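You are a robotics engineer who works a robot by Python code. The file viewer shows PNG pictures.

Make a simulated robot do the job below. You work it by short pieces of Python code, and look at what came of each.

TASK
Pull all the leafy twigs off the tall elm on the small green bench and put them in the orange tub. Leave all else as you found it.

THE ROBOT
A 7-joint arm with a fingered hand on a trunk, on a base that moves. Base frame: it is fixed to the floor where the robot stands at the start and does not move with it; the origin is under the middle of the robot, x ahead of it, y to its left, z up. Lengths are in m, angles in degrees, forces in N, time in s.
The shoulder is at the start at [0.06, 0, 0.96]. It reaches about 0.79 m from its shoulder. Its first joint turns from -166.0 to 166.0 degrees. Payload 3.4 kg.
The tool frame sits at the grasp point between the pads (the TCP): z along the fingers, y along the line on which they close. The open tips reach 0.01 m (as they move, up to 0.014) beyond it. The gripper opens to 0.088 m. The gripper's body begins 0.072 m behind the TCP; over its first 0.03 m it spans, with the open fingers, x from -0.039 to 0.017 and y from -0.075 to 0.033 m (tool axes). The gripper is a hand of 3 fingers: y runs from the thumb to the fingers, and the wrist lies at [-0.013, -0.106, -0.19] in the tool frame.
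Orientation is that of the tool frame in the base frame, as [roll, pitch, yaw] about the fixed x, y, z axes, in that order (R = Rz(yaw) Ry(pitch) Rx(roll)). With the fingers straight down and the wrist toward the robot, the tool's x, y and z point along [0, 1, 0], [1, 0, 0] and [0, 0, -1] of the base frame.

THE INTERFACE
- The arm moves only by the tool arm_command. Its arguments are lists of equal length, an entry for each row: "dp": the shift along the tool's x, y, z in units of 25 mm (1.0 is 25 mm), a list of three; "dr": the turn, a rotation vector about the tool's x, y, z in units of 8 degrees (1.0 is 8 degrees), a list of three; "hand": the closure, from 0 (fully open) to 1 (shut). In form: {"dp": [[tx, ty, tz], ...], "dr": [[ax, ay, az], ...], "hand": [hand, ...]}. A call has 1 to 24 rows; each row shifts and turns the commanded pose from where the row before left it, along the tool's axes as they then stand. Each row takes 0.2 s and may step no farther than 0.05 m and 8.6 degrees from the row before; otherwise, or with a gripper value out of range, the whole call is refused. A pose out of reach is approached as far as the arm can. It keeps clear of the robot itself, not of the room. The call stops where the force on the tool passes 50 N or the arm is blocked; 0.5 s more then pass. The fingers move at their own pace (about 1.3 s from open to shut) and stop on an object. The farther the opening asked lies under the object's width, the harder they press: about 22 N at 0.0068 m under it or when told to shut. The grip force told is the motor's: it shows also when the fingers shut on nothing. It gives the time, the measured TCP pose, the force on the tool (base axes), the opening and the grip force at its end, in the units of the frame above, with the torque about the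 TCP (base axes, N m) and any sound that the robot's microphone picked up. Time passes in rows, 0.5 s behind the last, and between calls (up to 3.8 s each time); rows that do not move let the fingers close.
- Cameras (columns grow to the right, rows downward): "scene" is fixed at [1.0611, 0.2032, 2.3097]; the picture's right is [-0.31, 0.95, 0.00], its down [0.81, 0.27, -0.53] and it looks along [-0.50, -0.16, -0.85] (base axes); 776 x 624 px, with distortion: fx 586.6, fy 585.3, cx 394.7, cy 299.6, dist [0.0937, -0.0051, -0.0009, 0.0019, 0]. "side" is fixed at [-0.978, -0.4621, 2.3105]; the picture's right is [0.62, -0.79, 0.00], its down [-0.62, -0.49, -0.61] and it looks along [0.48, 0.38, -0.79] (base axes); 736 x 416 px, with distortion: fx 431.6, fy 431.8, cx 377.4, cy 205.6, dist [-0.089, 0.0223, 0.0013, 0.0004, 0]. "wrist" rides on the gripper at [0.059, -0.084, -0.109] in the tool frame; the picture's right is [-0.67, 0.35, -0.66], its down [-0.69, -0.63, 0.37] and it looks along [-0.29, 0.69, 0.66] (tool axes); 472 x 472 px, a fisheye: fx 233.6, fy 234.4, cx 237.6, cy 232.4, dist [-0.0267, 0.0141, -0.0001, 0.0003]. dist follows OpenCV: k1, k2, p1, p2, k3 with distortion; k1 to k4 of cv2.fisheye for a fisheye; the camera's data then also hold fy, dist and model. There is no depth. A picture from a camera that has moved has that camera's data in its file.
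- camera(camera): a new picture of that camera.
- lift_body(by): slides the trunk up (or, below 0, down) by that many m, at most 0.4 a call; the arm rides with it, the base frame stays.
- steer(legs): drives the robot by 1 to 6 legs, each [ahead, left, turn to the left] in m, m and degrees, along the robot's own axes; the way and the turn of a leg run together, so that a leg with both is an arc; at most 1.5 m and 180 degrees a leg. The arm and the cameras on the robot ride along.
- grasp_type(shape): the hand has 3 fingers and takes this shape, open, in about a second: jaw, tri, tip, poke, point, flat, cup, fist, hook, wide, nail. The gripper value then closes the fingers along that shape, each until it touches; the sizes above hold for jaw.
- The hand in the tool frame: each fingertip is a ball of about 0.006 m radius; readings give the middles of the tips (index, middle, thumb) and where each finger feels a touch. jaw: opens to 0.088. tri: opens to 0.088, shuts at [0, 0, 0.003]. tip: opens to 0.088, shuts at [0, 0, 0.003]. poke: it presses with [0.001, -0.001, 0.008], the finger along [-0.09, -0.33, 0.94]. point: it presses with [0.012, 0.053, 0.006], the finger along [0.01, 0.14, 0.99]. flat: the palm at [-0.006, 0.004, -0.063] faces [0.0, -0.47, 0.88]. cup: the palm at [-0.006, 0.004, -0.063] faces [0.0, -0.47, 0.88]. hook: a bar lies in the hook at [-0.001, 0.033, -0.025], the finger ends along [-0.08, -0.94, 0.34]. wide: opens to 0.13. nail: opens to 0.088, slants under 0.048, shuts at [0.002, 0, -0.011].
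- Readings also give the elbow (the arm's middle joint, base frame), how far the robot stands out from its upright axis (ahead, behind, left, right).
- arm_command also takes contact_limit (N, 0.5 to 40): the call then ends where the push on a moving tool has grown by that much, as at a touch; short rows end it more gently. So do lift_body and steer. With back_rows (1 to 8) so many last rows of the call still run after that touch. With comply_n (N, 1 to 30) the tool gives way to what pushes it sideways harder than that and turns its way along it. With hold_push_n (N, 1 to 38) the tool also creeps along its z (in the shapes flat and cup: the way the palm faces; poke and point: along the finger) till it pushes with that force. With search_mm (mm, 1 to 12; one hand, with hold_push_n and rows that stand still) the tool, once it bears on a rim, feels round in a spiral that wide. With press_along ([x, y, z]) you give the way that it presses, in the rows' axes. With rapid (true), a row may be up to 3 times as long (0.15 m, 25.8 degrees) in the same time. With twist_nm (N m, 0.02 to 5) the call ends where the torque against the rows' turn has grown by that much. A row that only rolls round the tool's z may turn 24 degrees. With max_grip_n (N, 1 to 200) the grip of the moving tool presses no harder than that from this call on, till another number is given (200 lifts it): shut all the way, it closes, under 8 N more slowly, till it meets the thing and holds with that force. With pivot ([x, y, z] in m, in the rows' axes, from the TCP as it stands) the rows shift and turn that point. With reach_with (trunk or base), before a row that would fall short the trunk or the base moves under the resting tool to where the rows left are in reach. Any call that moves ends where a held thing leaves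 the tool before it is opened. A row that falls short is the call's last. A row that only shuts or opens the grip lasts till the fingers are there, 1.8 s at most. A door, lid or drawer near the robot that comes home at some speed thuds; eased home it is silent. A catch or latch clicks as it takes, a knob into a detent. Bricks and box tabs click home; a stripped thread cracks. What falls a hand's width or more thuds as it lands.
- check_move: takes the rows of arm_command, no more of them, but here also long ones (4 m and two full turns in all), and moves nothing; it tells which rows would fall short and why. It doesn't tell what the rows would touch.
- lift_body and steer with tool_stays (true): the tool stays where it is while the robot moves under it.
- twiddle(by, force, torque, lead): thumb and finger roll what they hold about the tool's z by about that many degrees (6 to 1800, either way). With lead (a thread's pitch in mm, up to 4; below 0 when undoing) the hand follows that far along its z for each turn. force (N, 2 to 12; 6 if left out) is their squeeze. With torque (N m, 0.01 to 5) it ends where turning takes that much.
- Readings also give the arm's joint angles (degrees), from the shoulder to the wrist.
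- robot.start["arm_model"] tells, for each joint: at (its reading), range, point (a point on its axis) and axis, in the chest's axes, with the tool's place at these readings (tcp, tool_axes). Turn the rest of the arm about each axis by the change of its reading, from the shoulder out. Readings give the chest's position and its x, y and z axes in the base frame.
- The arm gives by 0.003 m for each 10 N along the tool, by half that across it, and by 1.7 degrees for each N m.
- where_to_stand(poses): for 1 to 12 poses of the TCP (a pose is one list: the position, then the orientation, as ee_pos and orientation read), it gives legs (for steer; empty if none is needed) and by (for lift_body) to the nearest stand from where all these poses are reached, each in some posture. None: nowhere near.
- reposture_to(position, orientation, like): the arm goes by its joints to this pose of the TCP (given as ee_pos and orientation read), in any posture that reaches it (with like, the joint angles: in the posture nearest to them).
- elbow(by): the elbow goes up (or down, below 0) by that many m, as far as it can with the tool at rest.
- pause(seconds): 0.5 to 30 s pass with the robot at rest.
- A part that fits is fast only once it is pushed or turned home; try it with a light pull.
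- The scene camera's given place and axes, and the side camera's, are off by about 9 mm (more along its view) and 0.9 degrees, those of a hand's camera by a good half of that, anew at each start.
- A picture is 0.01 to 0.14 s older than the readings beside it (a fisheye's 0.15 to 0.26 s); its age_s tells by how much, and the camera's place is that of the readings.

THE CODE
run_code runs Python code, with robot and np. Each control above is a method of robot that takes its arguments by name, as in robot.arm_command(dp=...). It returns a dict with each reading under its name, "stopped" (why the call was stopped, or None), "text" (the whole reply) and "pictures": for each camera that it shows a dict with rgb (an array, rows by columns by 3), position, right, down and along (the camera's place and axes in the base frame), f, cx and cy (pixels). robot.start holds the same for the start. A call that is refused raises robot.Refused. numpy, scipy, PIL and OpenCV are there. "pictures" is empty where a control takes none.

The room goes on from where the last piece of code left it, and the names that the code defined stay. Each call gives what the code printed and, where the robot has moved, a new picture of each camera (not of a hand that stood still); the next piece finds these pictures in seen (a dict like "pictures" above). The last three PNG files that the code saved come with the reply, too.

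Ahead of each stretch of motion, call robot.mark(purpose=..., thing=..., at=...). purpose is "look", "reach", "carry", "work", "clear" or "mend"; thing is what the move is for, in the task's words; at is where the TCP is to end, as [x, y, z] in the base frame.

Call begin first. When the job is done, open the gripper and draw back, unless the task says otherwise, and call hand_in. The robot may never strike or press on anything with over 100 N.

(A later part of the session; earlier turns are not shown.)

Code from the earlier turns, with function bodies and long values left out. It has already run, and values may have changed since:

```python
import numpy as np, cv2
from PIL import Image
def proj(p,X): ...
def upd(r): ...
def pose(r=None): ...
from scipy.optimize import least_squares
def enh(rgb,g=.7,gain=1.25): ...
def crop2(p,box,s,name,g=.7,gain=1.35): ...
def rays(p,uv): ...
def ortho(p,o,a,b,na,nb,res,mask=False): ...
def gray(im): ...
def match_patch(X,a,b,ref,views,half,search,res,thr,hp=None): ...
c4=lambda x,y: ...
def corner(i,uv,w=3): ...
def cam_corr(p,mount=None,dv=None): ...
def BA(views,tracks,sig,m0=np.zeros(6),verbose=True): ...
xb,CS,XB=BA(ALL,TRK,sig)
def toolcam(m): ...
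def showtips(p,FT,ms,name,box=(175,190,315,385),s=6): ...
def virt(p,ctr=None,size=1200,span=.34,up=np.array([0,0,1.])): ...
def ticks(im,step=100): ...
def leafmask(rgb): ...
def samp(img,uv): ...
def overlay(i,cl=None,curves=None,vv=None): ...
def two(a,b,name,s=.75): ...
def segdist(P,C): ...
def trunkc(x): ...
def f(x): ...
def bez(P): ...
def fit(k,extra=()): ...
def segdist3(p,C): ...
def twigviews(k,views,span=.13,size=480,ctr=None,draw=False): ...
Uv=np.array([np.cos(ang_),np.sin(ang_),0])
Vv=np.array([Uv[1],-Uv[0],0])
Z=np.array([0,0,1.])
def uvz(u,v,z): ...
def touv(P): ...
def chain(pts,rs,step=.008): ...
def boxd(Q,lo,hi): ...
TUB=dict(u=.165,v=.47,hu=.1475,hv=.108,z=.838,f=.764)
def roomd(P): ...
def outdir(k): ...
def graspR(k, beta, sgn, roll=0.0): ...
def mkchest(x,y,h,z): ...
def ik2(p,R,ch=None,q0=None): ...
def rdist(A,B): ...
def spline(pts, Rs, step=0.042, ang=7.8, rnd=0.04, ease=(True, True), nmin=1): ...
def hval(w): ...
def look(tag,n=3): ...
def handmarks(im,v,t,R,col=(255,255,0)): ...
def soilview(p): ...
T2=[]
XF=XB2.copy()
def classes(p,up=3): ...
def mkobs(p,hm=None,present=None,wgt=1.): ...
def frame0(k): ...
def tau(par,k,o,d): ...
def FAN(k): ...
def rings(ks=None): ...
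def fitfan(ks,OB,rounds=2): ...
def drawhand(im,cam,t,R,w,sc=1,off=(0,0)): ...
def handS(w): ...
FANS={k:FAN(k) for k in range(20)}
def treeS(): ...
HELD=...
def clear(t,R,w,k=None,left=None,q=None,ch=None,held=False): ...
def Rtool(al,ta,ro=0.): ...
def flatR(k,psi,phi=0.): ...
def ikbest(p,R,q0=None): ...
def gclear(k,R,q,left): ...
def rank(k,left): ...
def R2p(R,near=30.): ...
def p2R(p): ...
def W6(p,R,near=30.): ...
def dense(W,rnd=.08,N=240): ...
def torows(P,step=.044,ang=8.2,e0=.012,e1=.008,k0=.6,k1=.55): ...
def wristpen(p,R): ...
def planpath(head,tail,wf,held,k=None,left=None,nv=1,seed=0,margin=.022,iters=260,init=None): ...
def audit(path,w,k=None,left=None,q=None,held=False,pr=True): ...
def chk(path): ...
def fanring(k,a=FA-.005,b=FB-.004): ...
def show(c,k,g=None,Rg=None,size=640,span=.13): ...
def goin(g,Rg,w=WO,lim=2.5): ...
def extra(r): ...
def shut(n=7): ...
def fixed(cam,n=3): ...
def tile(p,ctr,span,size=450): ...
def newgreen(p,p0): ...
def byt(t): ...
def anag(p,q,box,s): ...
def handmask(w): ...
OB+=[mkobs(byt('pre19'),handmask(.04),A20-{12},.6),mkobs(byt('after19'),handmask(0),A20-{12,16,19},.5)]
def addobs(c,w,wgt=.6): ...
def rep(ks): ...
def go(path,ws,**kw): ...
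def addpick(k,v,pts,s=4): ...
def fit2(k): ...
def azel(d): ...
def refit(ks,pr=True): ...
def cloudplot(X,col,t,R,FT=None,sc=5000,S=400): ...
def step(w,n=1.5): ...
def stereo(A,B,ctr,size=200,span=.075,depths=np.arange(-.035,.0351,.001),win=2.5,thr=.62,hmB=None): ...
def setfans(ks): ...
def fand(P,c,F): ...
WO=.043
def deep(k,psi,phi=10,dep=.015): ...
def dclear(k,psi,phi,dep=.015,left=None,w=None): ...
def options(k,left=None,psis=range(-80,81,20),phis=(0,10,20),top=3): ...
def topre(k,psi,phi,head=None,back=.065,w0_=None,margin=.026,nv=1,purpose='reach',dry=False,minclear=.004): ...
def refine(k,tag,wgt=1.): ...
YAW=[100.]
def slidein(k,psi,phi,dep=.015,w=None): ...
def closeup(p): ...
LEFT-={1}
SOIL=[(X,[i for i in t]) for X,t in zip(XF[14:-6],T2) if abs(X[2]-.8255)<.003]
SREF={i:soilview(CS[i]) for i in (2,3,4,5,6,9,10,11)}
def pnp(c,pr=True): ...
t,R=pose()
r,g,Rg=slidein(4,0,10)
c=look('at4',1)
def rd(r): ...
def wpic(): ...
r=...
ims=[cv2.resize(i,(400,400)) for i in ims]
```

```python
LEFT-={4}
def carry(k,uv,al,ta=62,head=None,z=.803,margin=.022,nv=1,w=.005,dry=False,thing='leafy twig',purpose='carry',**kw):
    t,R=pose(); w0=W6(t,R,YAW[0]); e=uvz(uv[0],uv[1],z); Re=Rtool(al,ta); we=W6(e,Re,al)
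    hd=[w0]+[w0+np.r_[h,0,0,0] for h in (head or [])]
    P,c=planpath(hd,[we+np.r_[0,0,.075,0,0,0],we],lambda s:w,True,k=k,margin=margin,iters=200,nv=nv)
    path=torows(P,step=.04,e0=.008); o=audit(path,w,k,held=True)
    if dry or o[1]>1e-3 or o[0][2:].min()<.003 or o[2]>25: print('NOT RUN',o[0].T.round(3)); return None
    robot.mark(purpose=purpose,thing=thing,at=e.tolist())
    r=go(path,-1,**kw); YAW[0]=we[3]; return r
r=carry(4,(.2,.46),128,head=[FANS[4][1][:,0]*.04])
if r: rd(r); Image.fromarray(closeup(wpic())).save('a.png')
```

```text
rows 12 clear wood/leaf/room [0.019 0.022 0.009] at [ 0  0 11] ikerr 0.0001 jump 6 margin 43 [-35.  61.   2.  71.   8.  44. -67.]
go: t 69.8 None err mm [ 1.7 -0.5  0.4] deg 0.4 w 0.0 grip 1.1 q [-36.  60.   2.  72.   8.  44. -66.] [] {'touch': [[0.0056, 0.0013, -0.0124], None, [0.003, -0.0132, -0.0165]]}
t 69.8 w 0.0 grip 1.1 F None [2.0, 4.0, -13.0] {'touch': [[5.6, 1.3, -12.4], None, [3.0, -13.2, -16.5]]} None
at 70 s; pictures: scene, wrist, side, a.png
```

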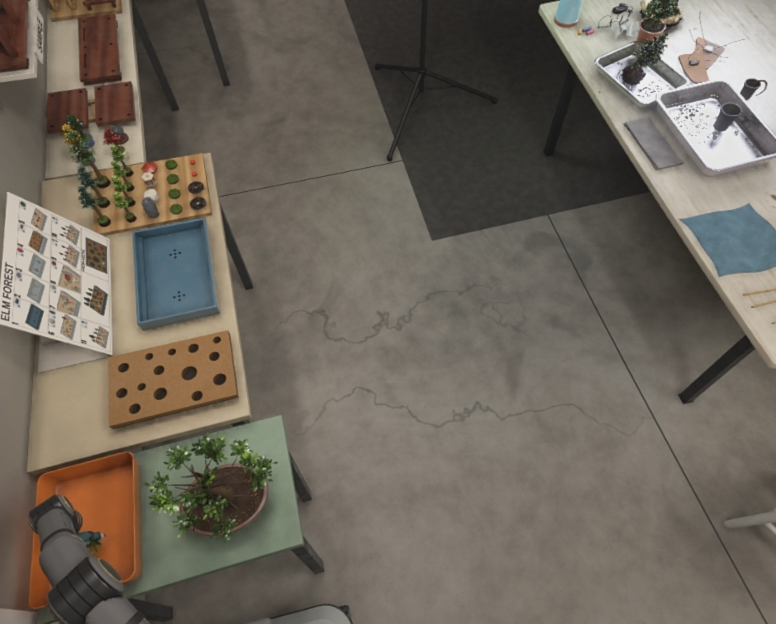

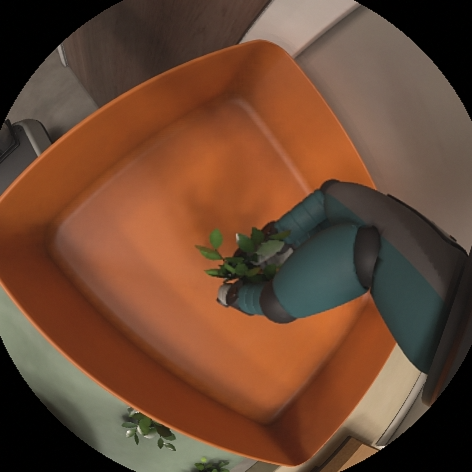

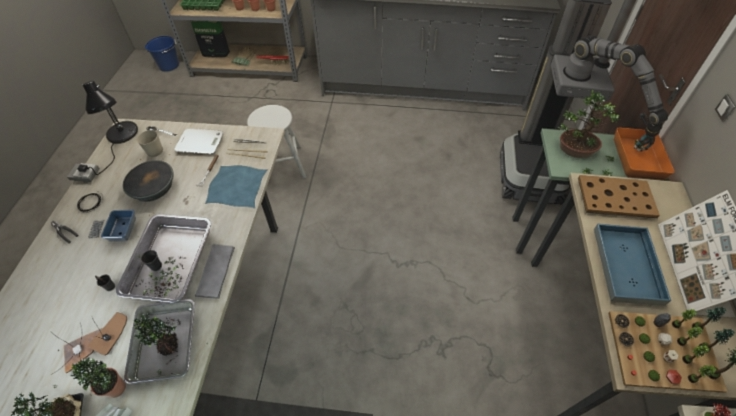

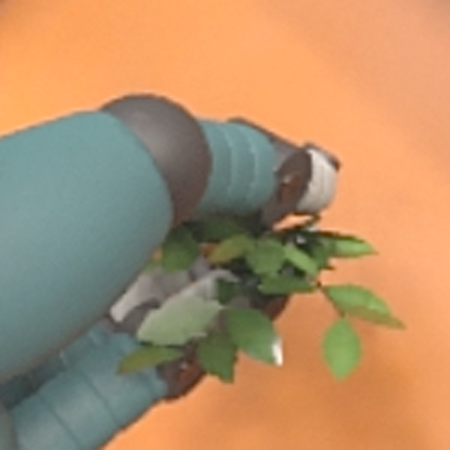

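```python
def deep(k,psi,phi=10,dep=.015):
    c,F=FANS[k]; a=flatR(k,psi,0)[:,2]; R=flatR(k,psi,phi)
    return c+a*dep-F[:,2]*.002+R[:,0]*.0018,R,a
def release(w=None):
    t,R=pose(); robot.mark(purpose='clear',thing='leafy twig',at=t.tolist())
    r=upd(robot.arm_command(dp=[[0,0,0]],dr=[[0,0,0]],hand=[hval(w or WO)])); rd(r); return r
r=release()
for k in sorted(LEFT): print(k,[o[1:] for o in options(k,psis=range(-60,61,15),phis=(5,12,20),top=2)])
```

```text
t 71.3 w 0.0415 grip 0.1 F [0.01, -0.09, -0.14] [27.0, 27.0, -29.0] {} None
0 [(0, 5, array([ 0.028, -0.001,  0.043]), 21), (-15, 5, array([ 0.032, -0.001,  0.042]), 35)]
2 [(60, 5, array([0.049, 0.022, 0.048]), 10)]
3 [(-30, 20, array([0.044, 0.013, 0.064]), 28), (-45, 12, array([0.042, 0.005, 0.059]), 34)]
5 [(0, 12, array([ 0.021, -0.004,  0.085]), 38), (0, 20, array([ 0.018, -0.004,  0.089]), 42)]
7 [(15, 20, array([ 0.017, -0.003,  0.114]), 11), (0, 20, array([ 0.014, -0.005,  0.114]), 25)]
8 [(-30, 12, array([0.036, 0.005, 0.108]), 15), (-30, 5, array([0.036, 0.005, 0.105]), 14)]
9 [(30, 5, array([0.025, 0.01 , 0.085]), 41), (15, 12, array([0.028, 0.008, 0.093]), 35)]
10 [(60, 5, array([ 0.024, -0.007,  0.137]), 27), (45, 5, array([ 0.021, -0.007,  0.139]), 17)]
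11 [(-45, 12, array([ 0.019, -0.007,  0.143]), 11), (-45, 20, array([ 0.015, -0.008,  0.147]), 27)]
13 [(0, 20, array([0.026, 0.005, 0.15 ]), 35), (0, 12, array([0.025, 0.004, 0.146]), 33)]
14 [(15, 20, array([0.012, 0.008, 0.178]), 26), (0, 20, array([0.008, 0.009, 0.179]), 15)]
15 [(-15, 12, array([ 0.006, -0.006,  0.184]), 27), (-15, 5, array([ 0.008, -0.006,  0.182]), 21)]
17 [(-30, 5, array([0.011, 0.011, 0.2  ]), 43), (-45, 12, array([0.012, 0.011, 0.202]), 34)]
18 [(0, 12, array([0.013, 0.004, 0.212]), 19), (0, 20, array([0.011, 0.004, 0.215]), 17)]
at 71 s; pictures: scene, wrist, side
```

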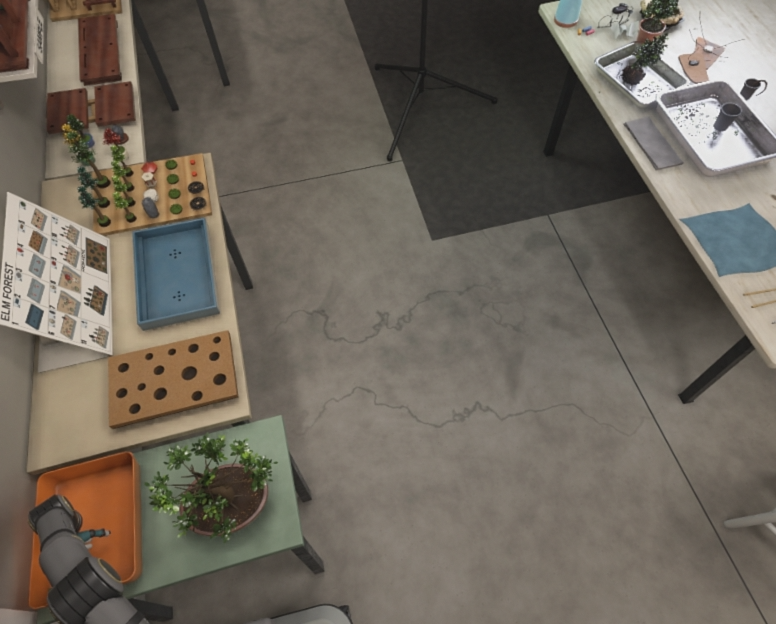

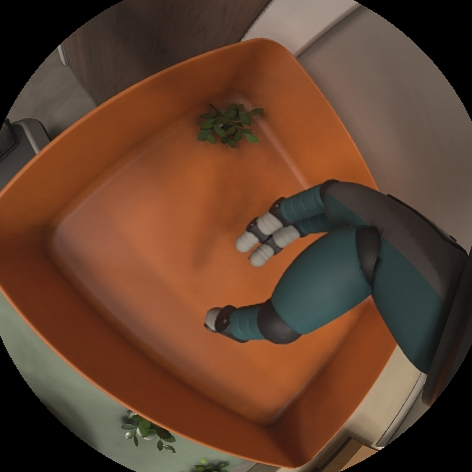

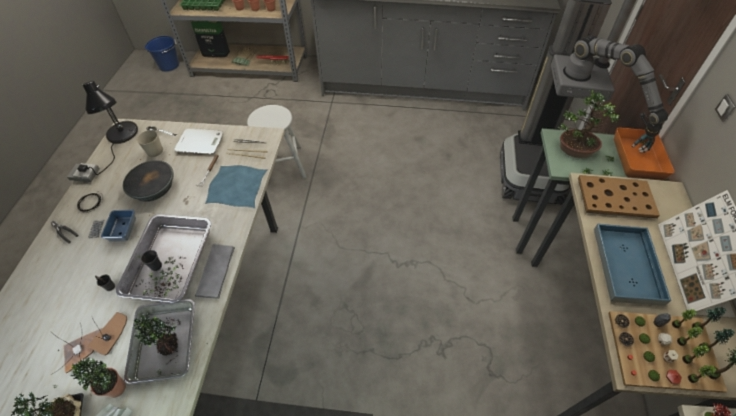

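```python
def prelook(k,psi,phi,other=None):
    c=refine(k,'pre%d'%k); g,Rg,a=deep(k,psi,phi); print('clear',dclear(k,psi,phi))
    ims=[ticks(show(c,k,g,Rg,500,.1))]
    for o in (other or []): ims.append(ticks(show(byt(o) if isinstance(o,str) else CS[o],k,g,Rg,500,.1)))
    return np.hstack(ims)
UP=[Z*.075]
r=topre(9,10,10,head=UP)
if r: Image.fromarray(prelook(9,10,10,['pre6','after6'])).save('a.png')
```

```text
rows 10 clear wood/leaf/room [0.066 0.019 0.036] at [9 9 0] ikerr 0.0002 jump 7 margin 32 [-48.  46. -19.  71. -18.  82. -53.]
go: t 73.8 None err mm [-5.   1.8 -1.5] deg 0.5 w 0.0432 grip 0.0 q [-46.  46. -17.  71. -19.  81. -53.] [] {}
refined 9 moved mm [-0.2  0.  -0.1] axis [-67.   9.] rot [-3.  6. -0.]
clear (array([0.0271, 0.0064, 0.0915]), np.float64(29.894512420171782))
at 74 s; pictures: scene, wrist, side, a.png
```

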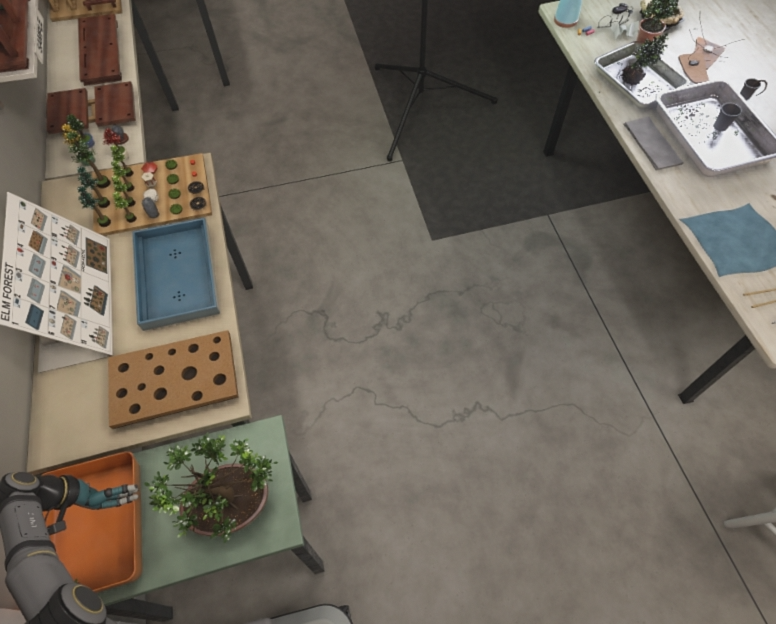

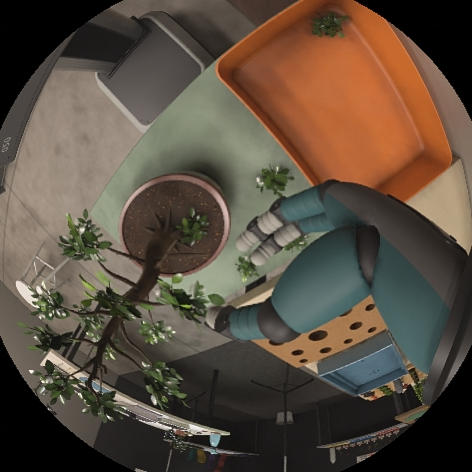

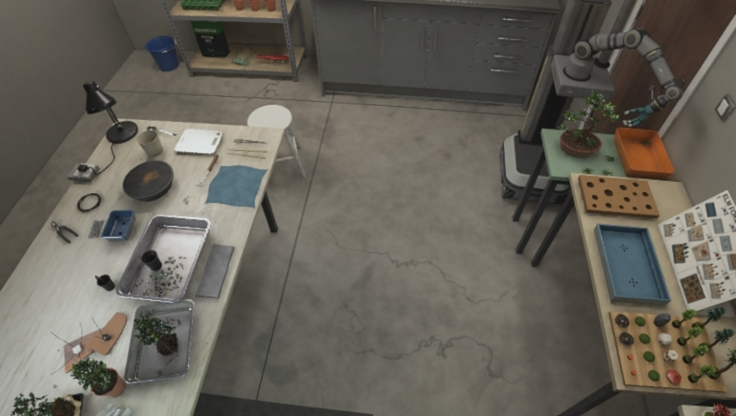

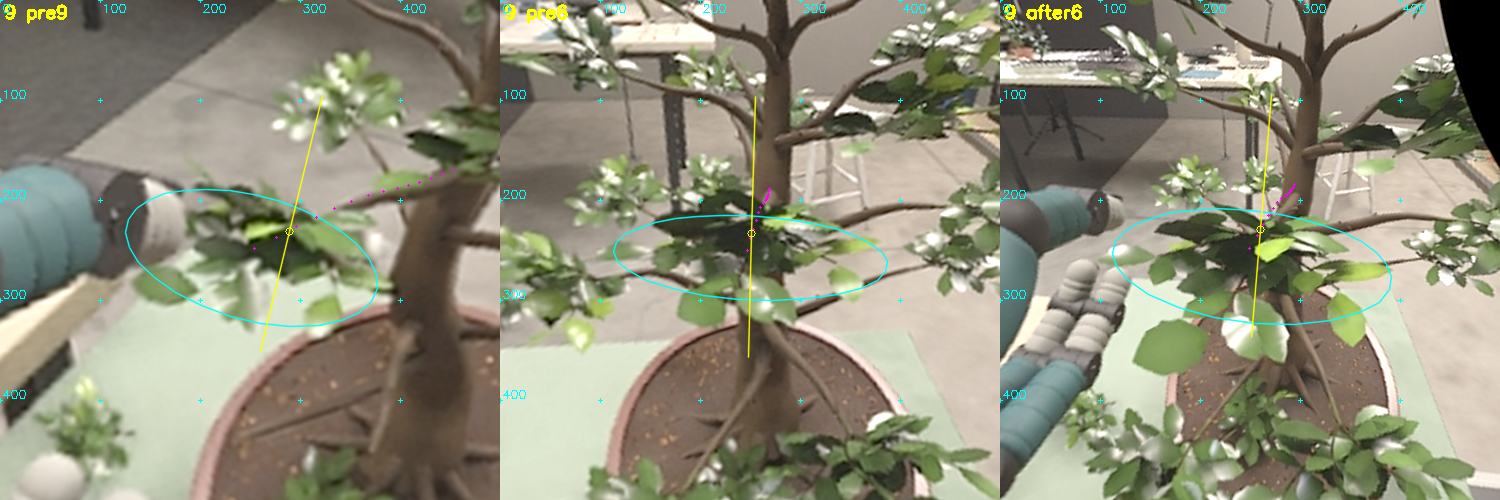

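```python
def trim(g,Rg):
    t,R=pose(); e=(g-t)@R; e[2]=0
    return (e*.7/.025).tolist() if np.abs(e).max()>.0018 else None
def cradle(k,psi,phi,dep=.015,n=1,w=None):
    r,g,Rg=slidein(k,psi,phi,dep,w); ims=[closeup(wpic())]
    if extra(r) or r['stopped']: return False,ims
    robot.mark(purpose='work',thing='leafy twig',at=g.tolist())
    e=trim(g,Rg); print('trim',e and np.round(np.array(e)*25,1))
    r=upd(robot.arm_command(dp=[e or [0,0,0]],dr=[[0,0,0]],hand=[1.],max_grip_n=n)); rd(r); ims.append(closeup(wpic()))
    if r['grasp_force']<.6*n or r['grip_width']>.004: r=upd(robot.pause(seconds=.5)); rd(r); ims.append(closeup(wpic()))
    return bool(r.get('touch')) and any(r['touch']),ims
def save(ims,name='a.png',h=330): Image.fromarray(np.hstack([cv2.resize(i,(int(i.shape[1]*h/i.shape[0]),h),interpolation=cv2.INTER_AREA) for i in ims])).save(name)
def held(r): return bool(r) and bool(r.get('touch')) and any(r['touch']) and not r['stopped']
ok,ims=cradle(9,10,10)
if ok:
    LEFT-={9}; r=carry(9,(.16,.46),122,head=[FANS[9][1][:,0]*.04],z=.797)
    if r: ims.append(closeup(wpic()))
save(ims)
```

```text
rows 6 clear wood/leaf/room [0.027 0.006 0.106] at [5 5 0] ikerr 0.0002 jump 4 margin 35 [-43.  39. -19.  83. -21.  73. -55.]
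go: t 75.3 None err mm [ 0.2 -2.2  1.7] deg 0.6 w 0.0432 grip 0.1 q [-45.  40. -20.  83. -20.  72. -56.] [] {}
tool err [-1.1 -0.9 -2.3]
trim None
t 77.2 w 0.0091 grip 1.1 F [-0.02, 0.03, -0.02] [10.0, 12.0, -11.0] {'touch': [[5.1, 5.5, 2.0], [-8.9, 7.6, 1.2], [1.2, -5.5, 2.1]], 'heard': 'pop'} None
t 77.7 w 0.0096 grip 0.5 F [0.11, 0.1, -0.02] [10.0, 12.0, -11.0] {'touch': [[6.0, 6.3, 2.1], [-8.8, 7.2, 0.9], [1.3, -6.2, 1.9]]} None
rows 11 clear wood/leaf/room [0.028 0.002 0.003] at [ 0  0 10] ikerr 0.0001 jump 5 margin 38 [-34.  69.   1.  55.   9.  50. -63.]
NOT RUN [[0.028 0.045 0.042 0.059 0.088 0.1   0.1   0.1   0.1   0.1   0.1  ]
 [0.002 0.011 0.043 0.083 0.1   0.1   0.1   0.1   0.1   0.1   0.1  ]
 [0.135 0.123 0.114 0.096 0.07  0.045 0.04  0.057 0.03  0.013 0.003]]
at 78 s; pictures: scene, wrist, side, a.png
```

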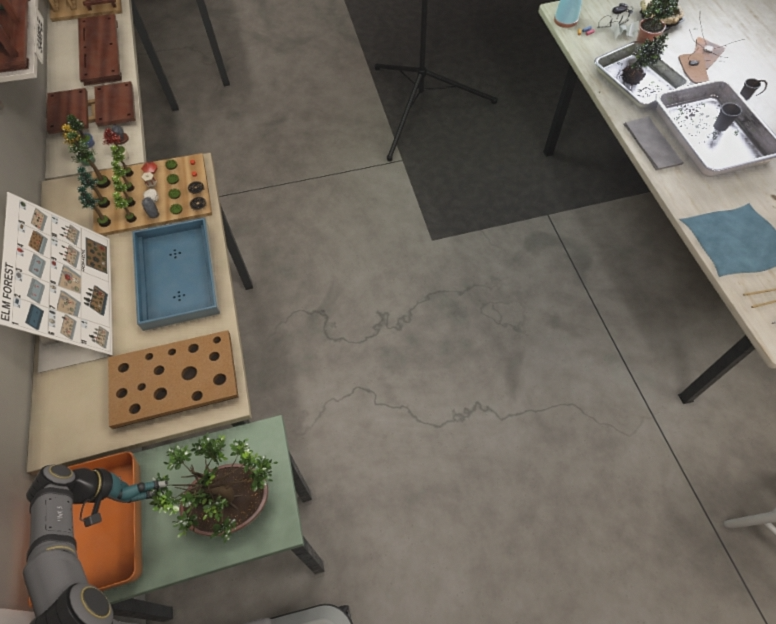

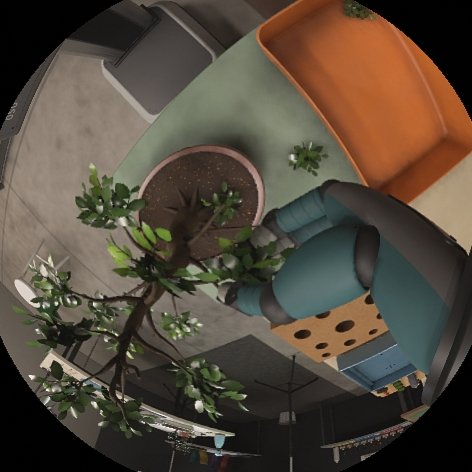

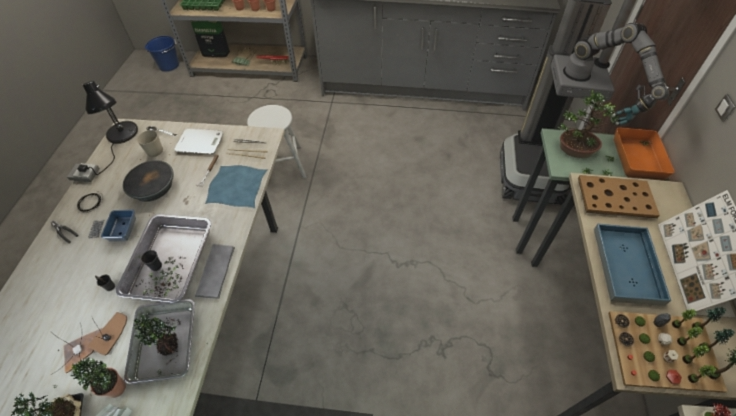

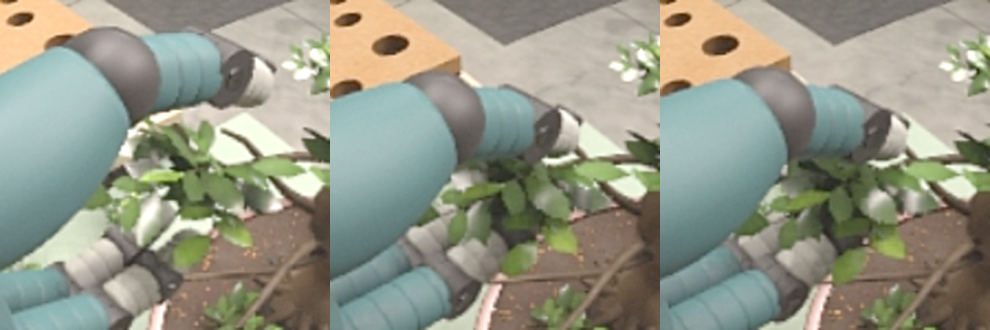

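```python
HELD[:,2]-=.012
ims=[]
r=carry(9,(.16,.46),122,head=[FANS[9][1][:,0]*.04],z=.797)
if r:
    ims.append(closeup(wpic())); release(); ims.append(cv2.resize(wpic()['rgb'],(450,450)))
    print([o[1:] for o in options(13,psis=range(-30,31,10),phis=(5,12,20))])
    r=topre(13,0,14,head=UP)
    if r: ims.append(prelook(13,0,14,['pre9']))
save(ims,h=450)
```

```text
rows 11 clear wood/leaf/room [0.036 0.004 0.013] at [ 0  0 10] ikerr 0.0001 jump 5 margin 38 [-34.  69.   1.  55.   9.  50. -63.]
go: t 80.4 None err mm [3.9 0.3 0.2] deg 0.5 w 0.0097 grip 1.2 q [-33.  69.   3.  56.   7.  50. -62.] [] {'touch': [[0.0063, 0.006, 0.0019], None, [0.001, -0.0059, 0.0015]]}
t 82.0 w 0.0415 grip 0.2 F [0.23, -0.1, -0.13] [27.0, 28.0, -28.0] {} None
[(0, 20, array([0.025, 0.006, 0.15 ]), 35), (0, 12, array([0.024, 0.005, 0.147]), 34), (0, 5, array([0.024, 0.004, 0.143]), 32)]
rows 11 clear wood/leaf/room [0.065 0.018 0.03 ] at [10 10  0] ikerr 0.0001 jump 9 margin 35 [-38.   8.  -5. 112. -20.  61. -79.]
go: t 84.7 None err mm [ 3.   0.  -0.5] deg 0.4 w 0.042 grip 0.0 q [-39.   7.  -5. 113. -20.  61. -80.] [] {}
refined 13 moved mm [ 0.6  0.3 -0.3] axis [-27.  19.] rot [-2.  3.  1.]
clear (array([0.0251, 0.0042, 0.1471]), np.float64(33.72831845553135))
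at 85 s; pictures: scene, wrist, side, a.png
```

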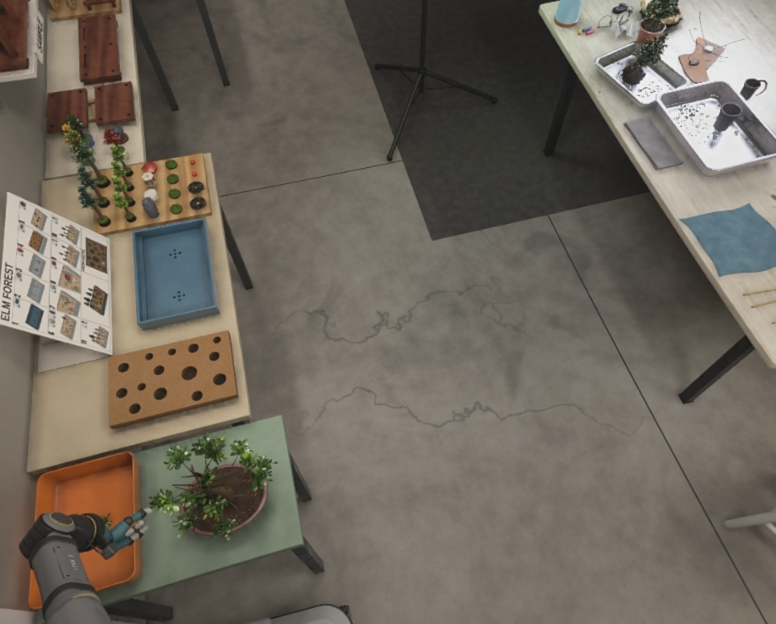

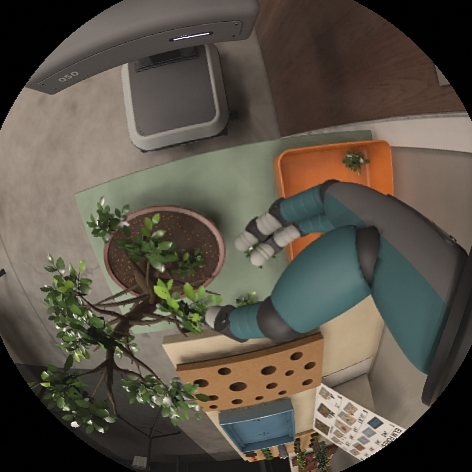

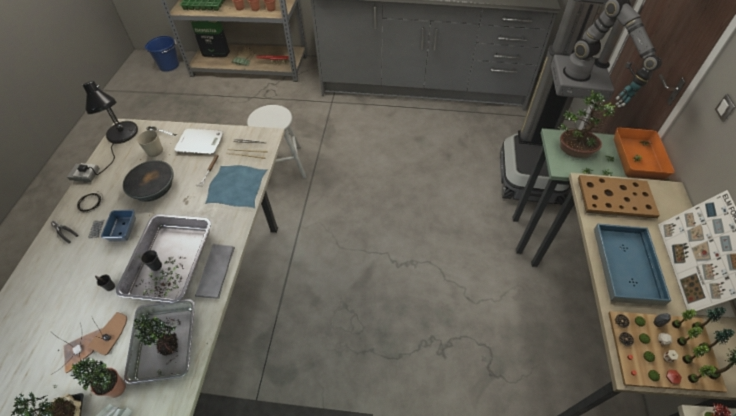

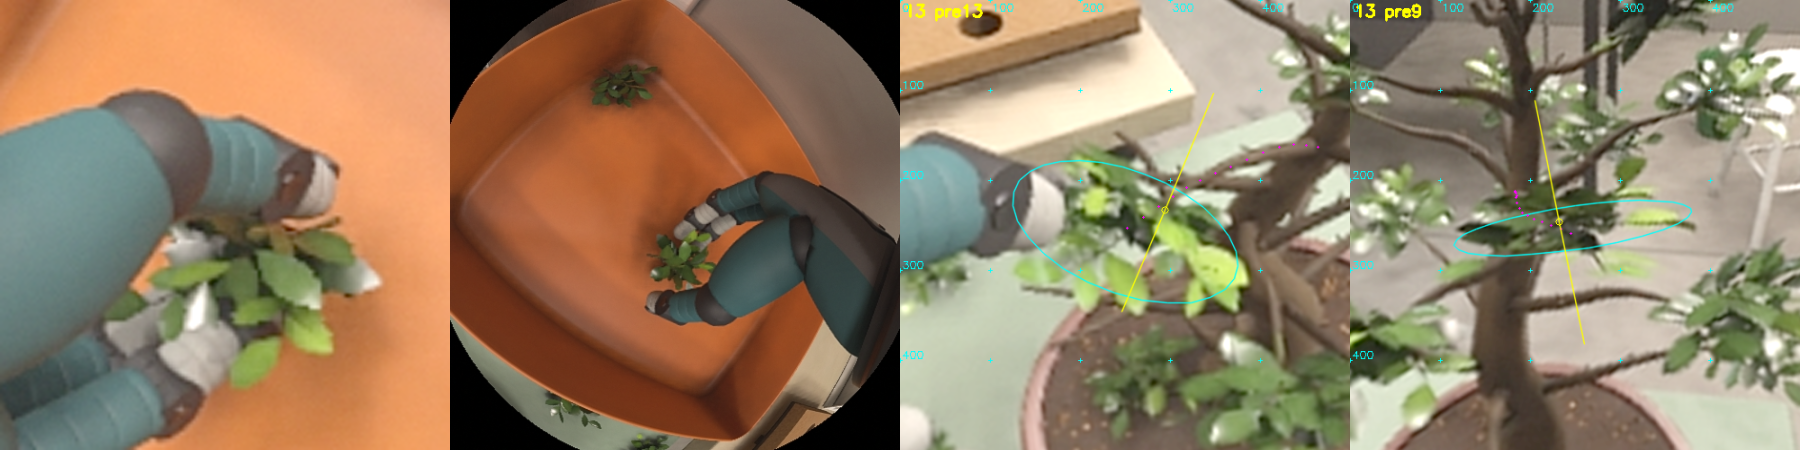

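```python
def cycle(k,psi,phi,uv,al,dep=.015,w=None,head=None,nv=1,ta=62):
    ok,ims=cradle(k,psi,phi,dep,w=w); ims=[ims[0],ims[-1]]
    if not ok: print('NOT HELD'); return False,ims
    LEFT.discard(k); r=carry(k,uv,al,ta=ta,head=head or [FANS[k][1][:,0]*.04],z=.797,nv=nv)
    if not held(r): print('LOST OR NOT RUN'); return False,ims+[closeup(wpic())]
    r=release(); ims.append(cv2.resize(wpic()['rgb'],(450,450)))
    return not (r.get('touch') and any(r['touch'])),ims
ok,ims=cycle(13,0,14,(.2,.46),140)
if ok:
    print([o[1:] for o in options(14,psis=range(-10,51,10),phis=(5,12,20))])
    r=topre(14,15,18,head=UP)
    if r: ims.append(prelook(14,15,18,['pre9']))
save(ims,h=400)
```

```text
rows 6 clear wood/leaf/room [0.026 0.004 0.147] at [5 5 5] ikerr 0.0002 jump 2 margin 34 [-34.  11.  -9. 113. -22.  54. -85.]
go: t 86.1 None err mm [-3.1  0.9  1. ] deg 0.5 w 0.042 grip 0.2 q [-33.  12.  -9. 112. -22.  54. -86.] [] {}
tool err [-0.6 -2.6  2.1]
trim [0.4 1.8 0. ]
t 86.9 w 0.0233 grip 0.0 F None [16.0, 19.0, -20.0] {} None
t 87.8 w 0.0 grip 1.0 F [-0.25, 0.01, -0.07] [7.0, 3.0, -5.0] {'heard': 'pop, thud, thud'} None
NOT HELD
at 88 s; pictures: scene, wrist, side, a.png
```

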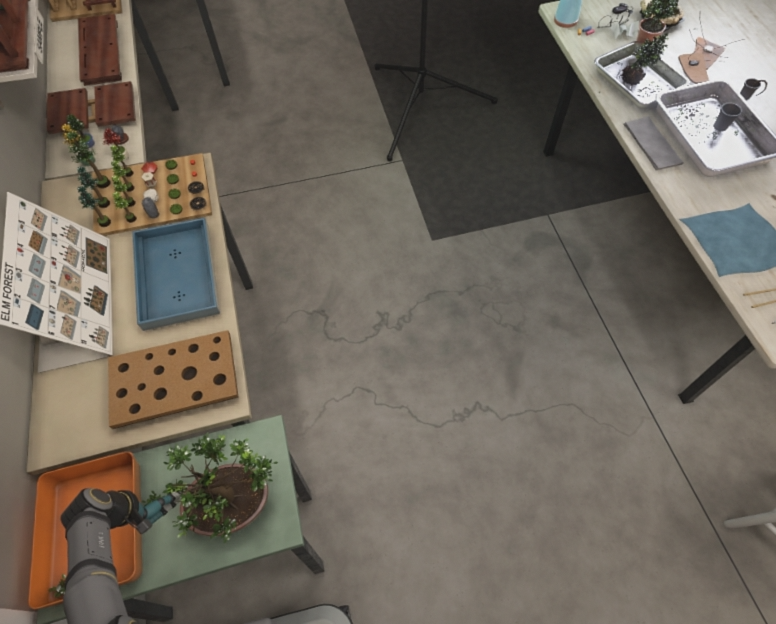

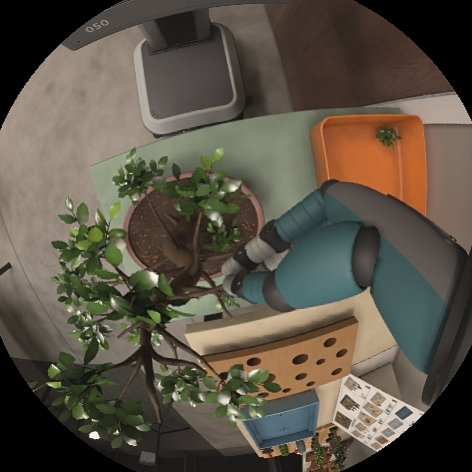

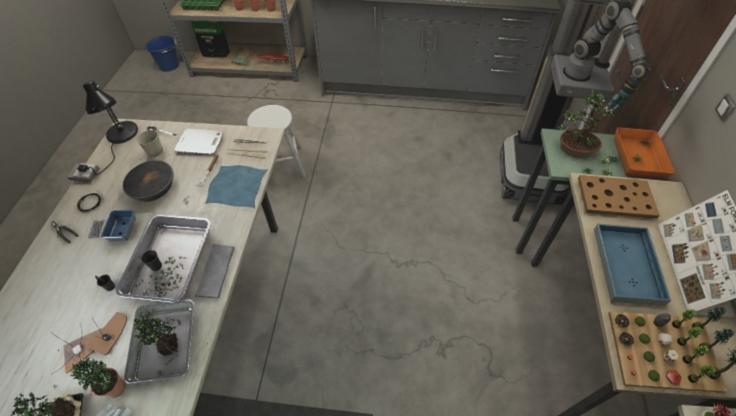

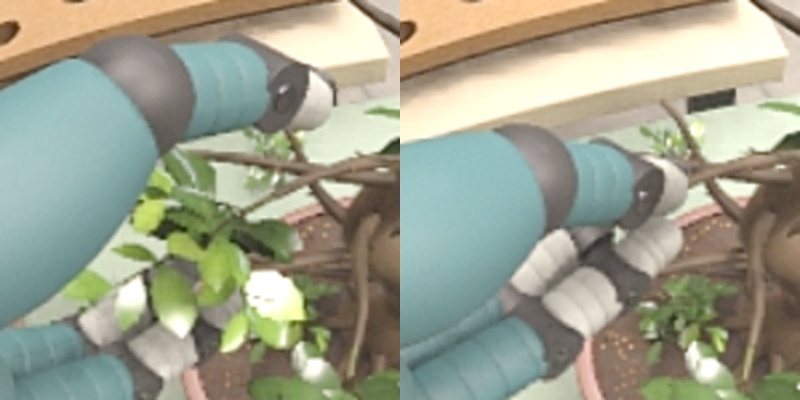

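```python
LEFT-={13}
DEP=.006
def deep(k,psi,phi=10,dep=None):
    dep=DEP if dep in (None,.015) else dep
    c,F=FANS[k]; a=flatR(k,psi,0)[:,2]; R=flatR(k,psi,phi)
    return c+a*dep-F[:,2]*.002+R[:,0]*.0018,R,a
WO=.04
addobs(look('after13',2),0.,.6); fitfan([14,8,15,11,10,18],OB,1); setfans(LEFT)
for k in (14,8,15,18,11): print(k,[o[1:] for o in options(k,psis=range(-60,61,15),phis=(0,8,16),top=3)])
```

```text
14 [(60, 16, array([0.025, 0.015, 0.175]), 49), (30, 16, array([0.023, 0.012, 0.182]), 29), (45, 16, array([0.024, 0.014, 0.18 ]), 40)]
8 [(-30, 8, array([0.038, 0.024, 0.11 ]), 16), (-30, 16, array([0.038, 0.022, 0.114]), 17), (-45, 8, array([0.041, 0.022, 0.108]), 26)]
15 [(-15, 8, array([ 0.015, -0.003,  0.188]), 20), (-15, 16, array([ 0.014, -0.004,  0.19 ]), 25), (-15, 0, array([ 0.018, -0.004,  0.184]), 14)]
18 [(0, 8, array([0.019, 0.005, 0.216]), 25), (0, 16, array([0.017, 0.005, 0.219]), 20), (0, 0, array([0.021, 0.004, 0.214]), 21)]
11 [(-60, 8, array([0.031, 0.   , 0.142]), 22), (-45, 16, array([ 0.026, -0.001,  0.149]), 17), (-60, 16, array([ 0.028, -0.003,  0.147]), 32)]
at 89 s; pictures: none, as the robot has not moved
```

```python
t,R=pose(); print(dclear(14,22,14))
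r=topre(14,22,14,head=[-R[:,2]*.035],back=.055)
if r: Image.fromarray(prelook(14,22,14,['pre6','pre13'])).save('a.png')
```

```text
(array([0.0214, 0.011 , 0.1814]), np.float64(19.226926269453077))
rows 12 clear wood/leaf/room [0.013 0.015 0.165] at [0 0 0] ikerr 0.0001 jump 17 margin 21 [-25.  48. -17.  46.  -4.  92. -37.]
go: t 91.6 None err mm [-2.6  0.6  2.1] deg 0.4 w 0.037 grip 0.2 q [-25.  49. -18.  45.  -3.  93. -38.] [] {}
refined 14 moved mm [ 0.4  0.3 -0.4] axis [-117.   26.] rot [-4.  0. -6.]
clear (array([0.0219, 0.0113, 0.181 ]), np.float64(19.59752027727043))
at 92 s; pictures: scene, wrist, side, a.png
```

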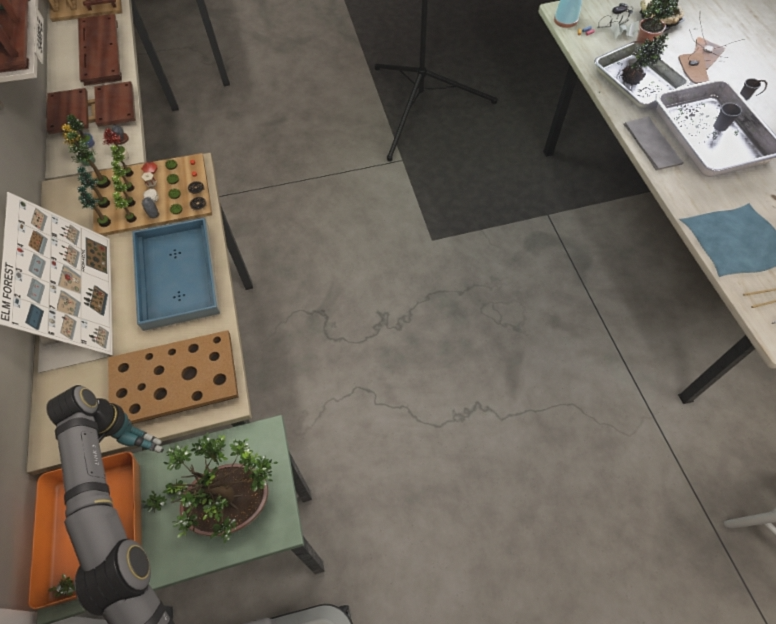

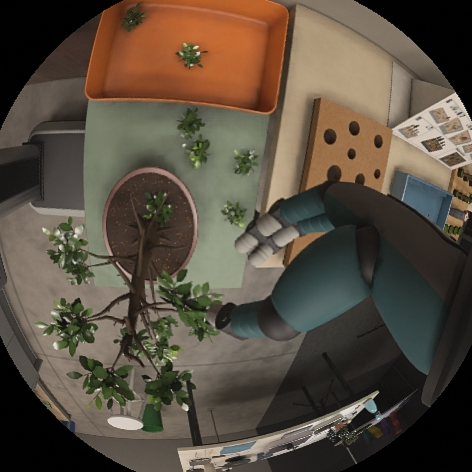

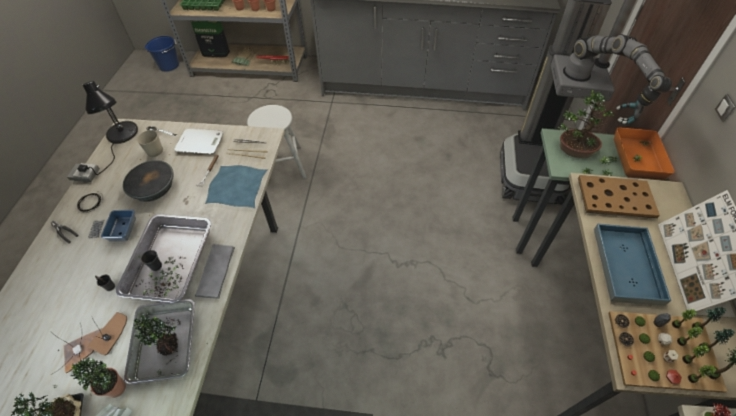

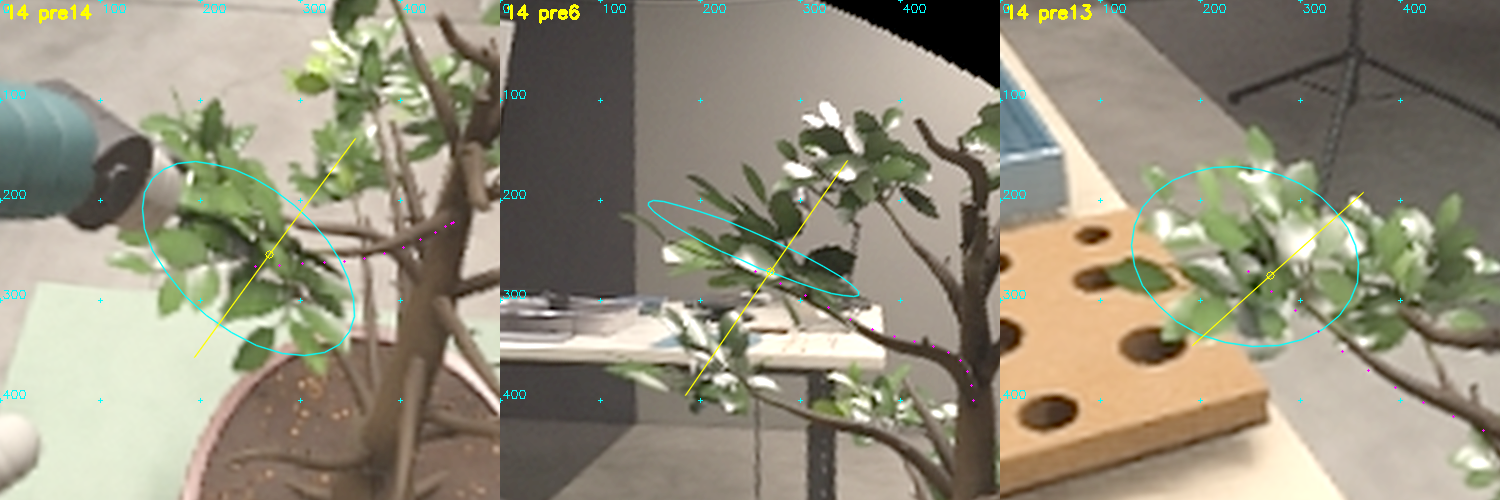

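```python
ok,ims=cycle(14,22,14,(.16,.46),100)
if ok:
    r=topre(8,-30,8,head=UP,back=.055)
    if r: ims.append(prelook(8,-30,8,['after13']))
save(ims,h=400)
```

```text
rows 6 clear wood/leaf/room [0.022 0.011 0.181] at [5 5 5] ikerr 0.0001 jump 7 margin 26 [-26.  37. -19.  69.  -6.  80. -39.]
go: t 93.1 None err mm [ 1.4 -0.8 -0.9] deg 0.6 w 0.037 grip 0.0 q [-26.  37. -19.  70.  -6.  79. -39.] [] {}
tool err [ 1.6  0.8 -0.1]
trim None
t 94.7 w 0.0046 grip 1.0 F [0.01, 0.1, 0.16] [7.0, 10.0, -13.0] {'touch': [[5.0, 4.2, 2.8], [-9.0, 6.5, 2.3], [-1.1, -7.8, 3.3]]} None
t 95.2 w 0.0043 grip 0.6 F [0.62, 0.23, 0.14] [7.0, 11.0, -13.0] {'touch': [[4.9, 3.6, 3.8], [-8.8, 6.5, 2.3], [-1.1, -7.5, 3.3]]} None
rows 14 clear wood/leaf/room [0.033 0.011 0.013] at [ 0  0 13] ikerr 0.0001 jump 7 margin 30 [-35.  68.  -1.  58.   9.  47. -41.]
go: t 98.4 None err mm [ 0.2 -0.8 -1.2] deg 0.2 w 0.0043 grip 0.8 q [-34.  68.   0.  58.   7.  47. -40.] ['pop'] {'touch': [[0.0038, 0.0039, 0.0027], [-0.0101, 0.0073, 0.0031], [-0.0008, -0.0082, 0.0029]]}
t 100.4 w 0.0435 grip 0.2 F [-0.16, 1.53, 6.0] [27.0, 28.0, -27.0] {'touch': [None, [-7.7, 30.7, 5.8], None]} None
at 101 s; pictures: scene, wrist, side, a.png
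```

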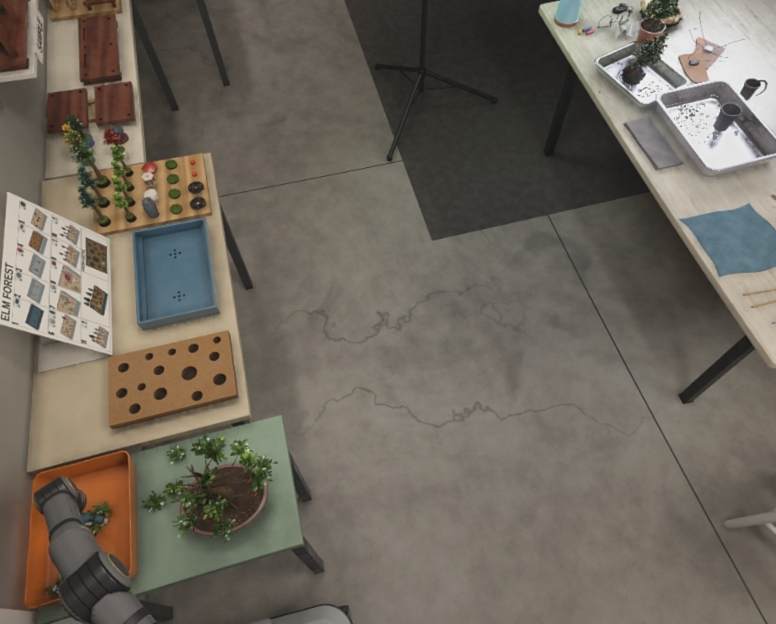

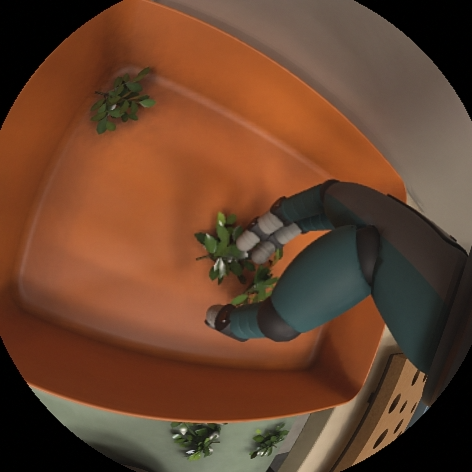

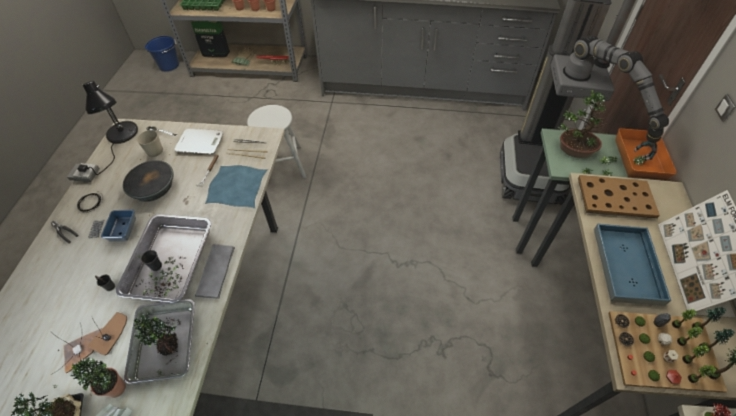

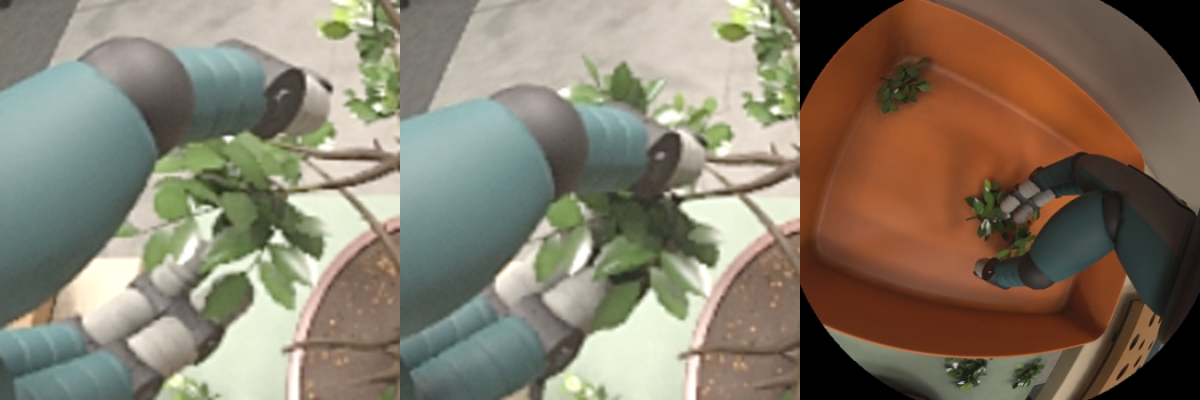

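```python
TUB['v']+=.011
r=topre(8,-30,8,head=[Z*.08],back=.055,w0_=.04)
if r:
    a=prelook(8,-30,8,['after13']); s_=fixed('scene',1); d_=fixed('side',1)
    b=ticks(enh(ortho(byt('pre8'),uvz(-.03,.3,.836),Vv,Uv,350,400,.001)),50); c_=ticks(enh(ortho(s_,uvz(-.03,.3,.836),Vv,Uv,350,400,.001)),50)
    save([a,b,c_],h=400)
```

```text
rows 13 clear wood/leaf/room [0.066 0.018 0.036] at [12 12  0] ikerr 0.0002 jump 8 margin 21 [-54.  12. -10. 126. -39.  60. -61.]
go: t 103.8 None err mm [ 1.7 -1.3 -1.5] deg 0.8 w 0.0405 grip 0.1 q [-55.  13. -11. 126. -39.  60. -61.] [] {}
refined 8 moved mm [ 0.5  0.4 -0.7] axis [8. 9.] rot [ 4.  1. -1.]
clear (array([0.0394, 0.0236, 0.1089]), np.float64(13.81904026832134))
at 104 s; pictures: scene, wrist, side, a.png
```

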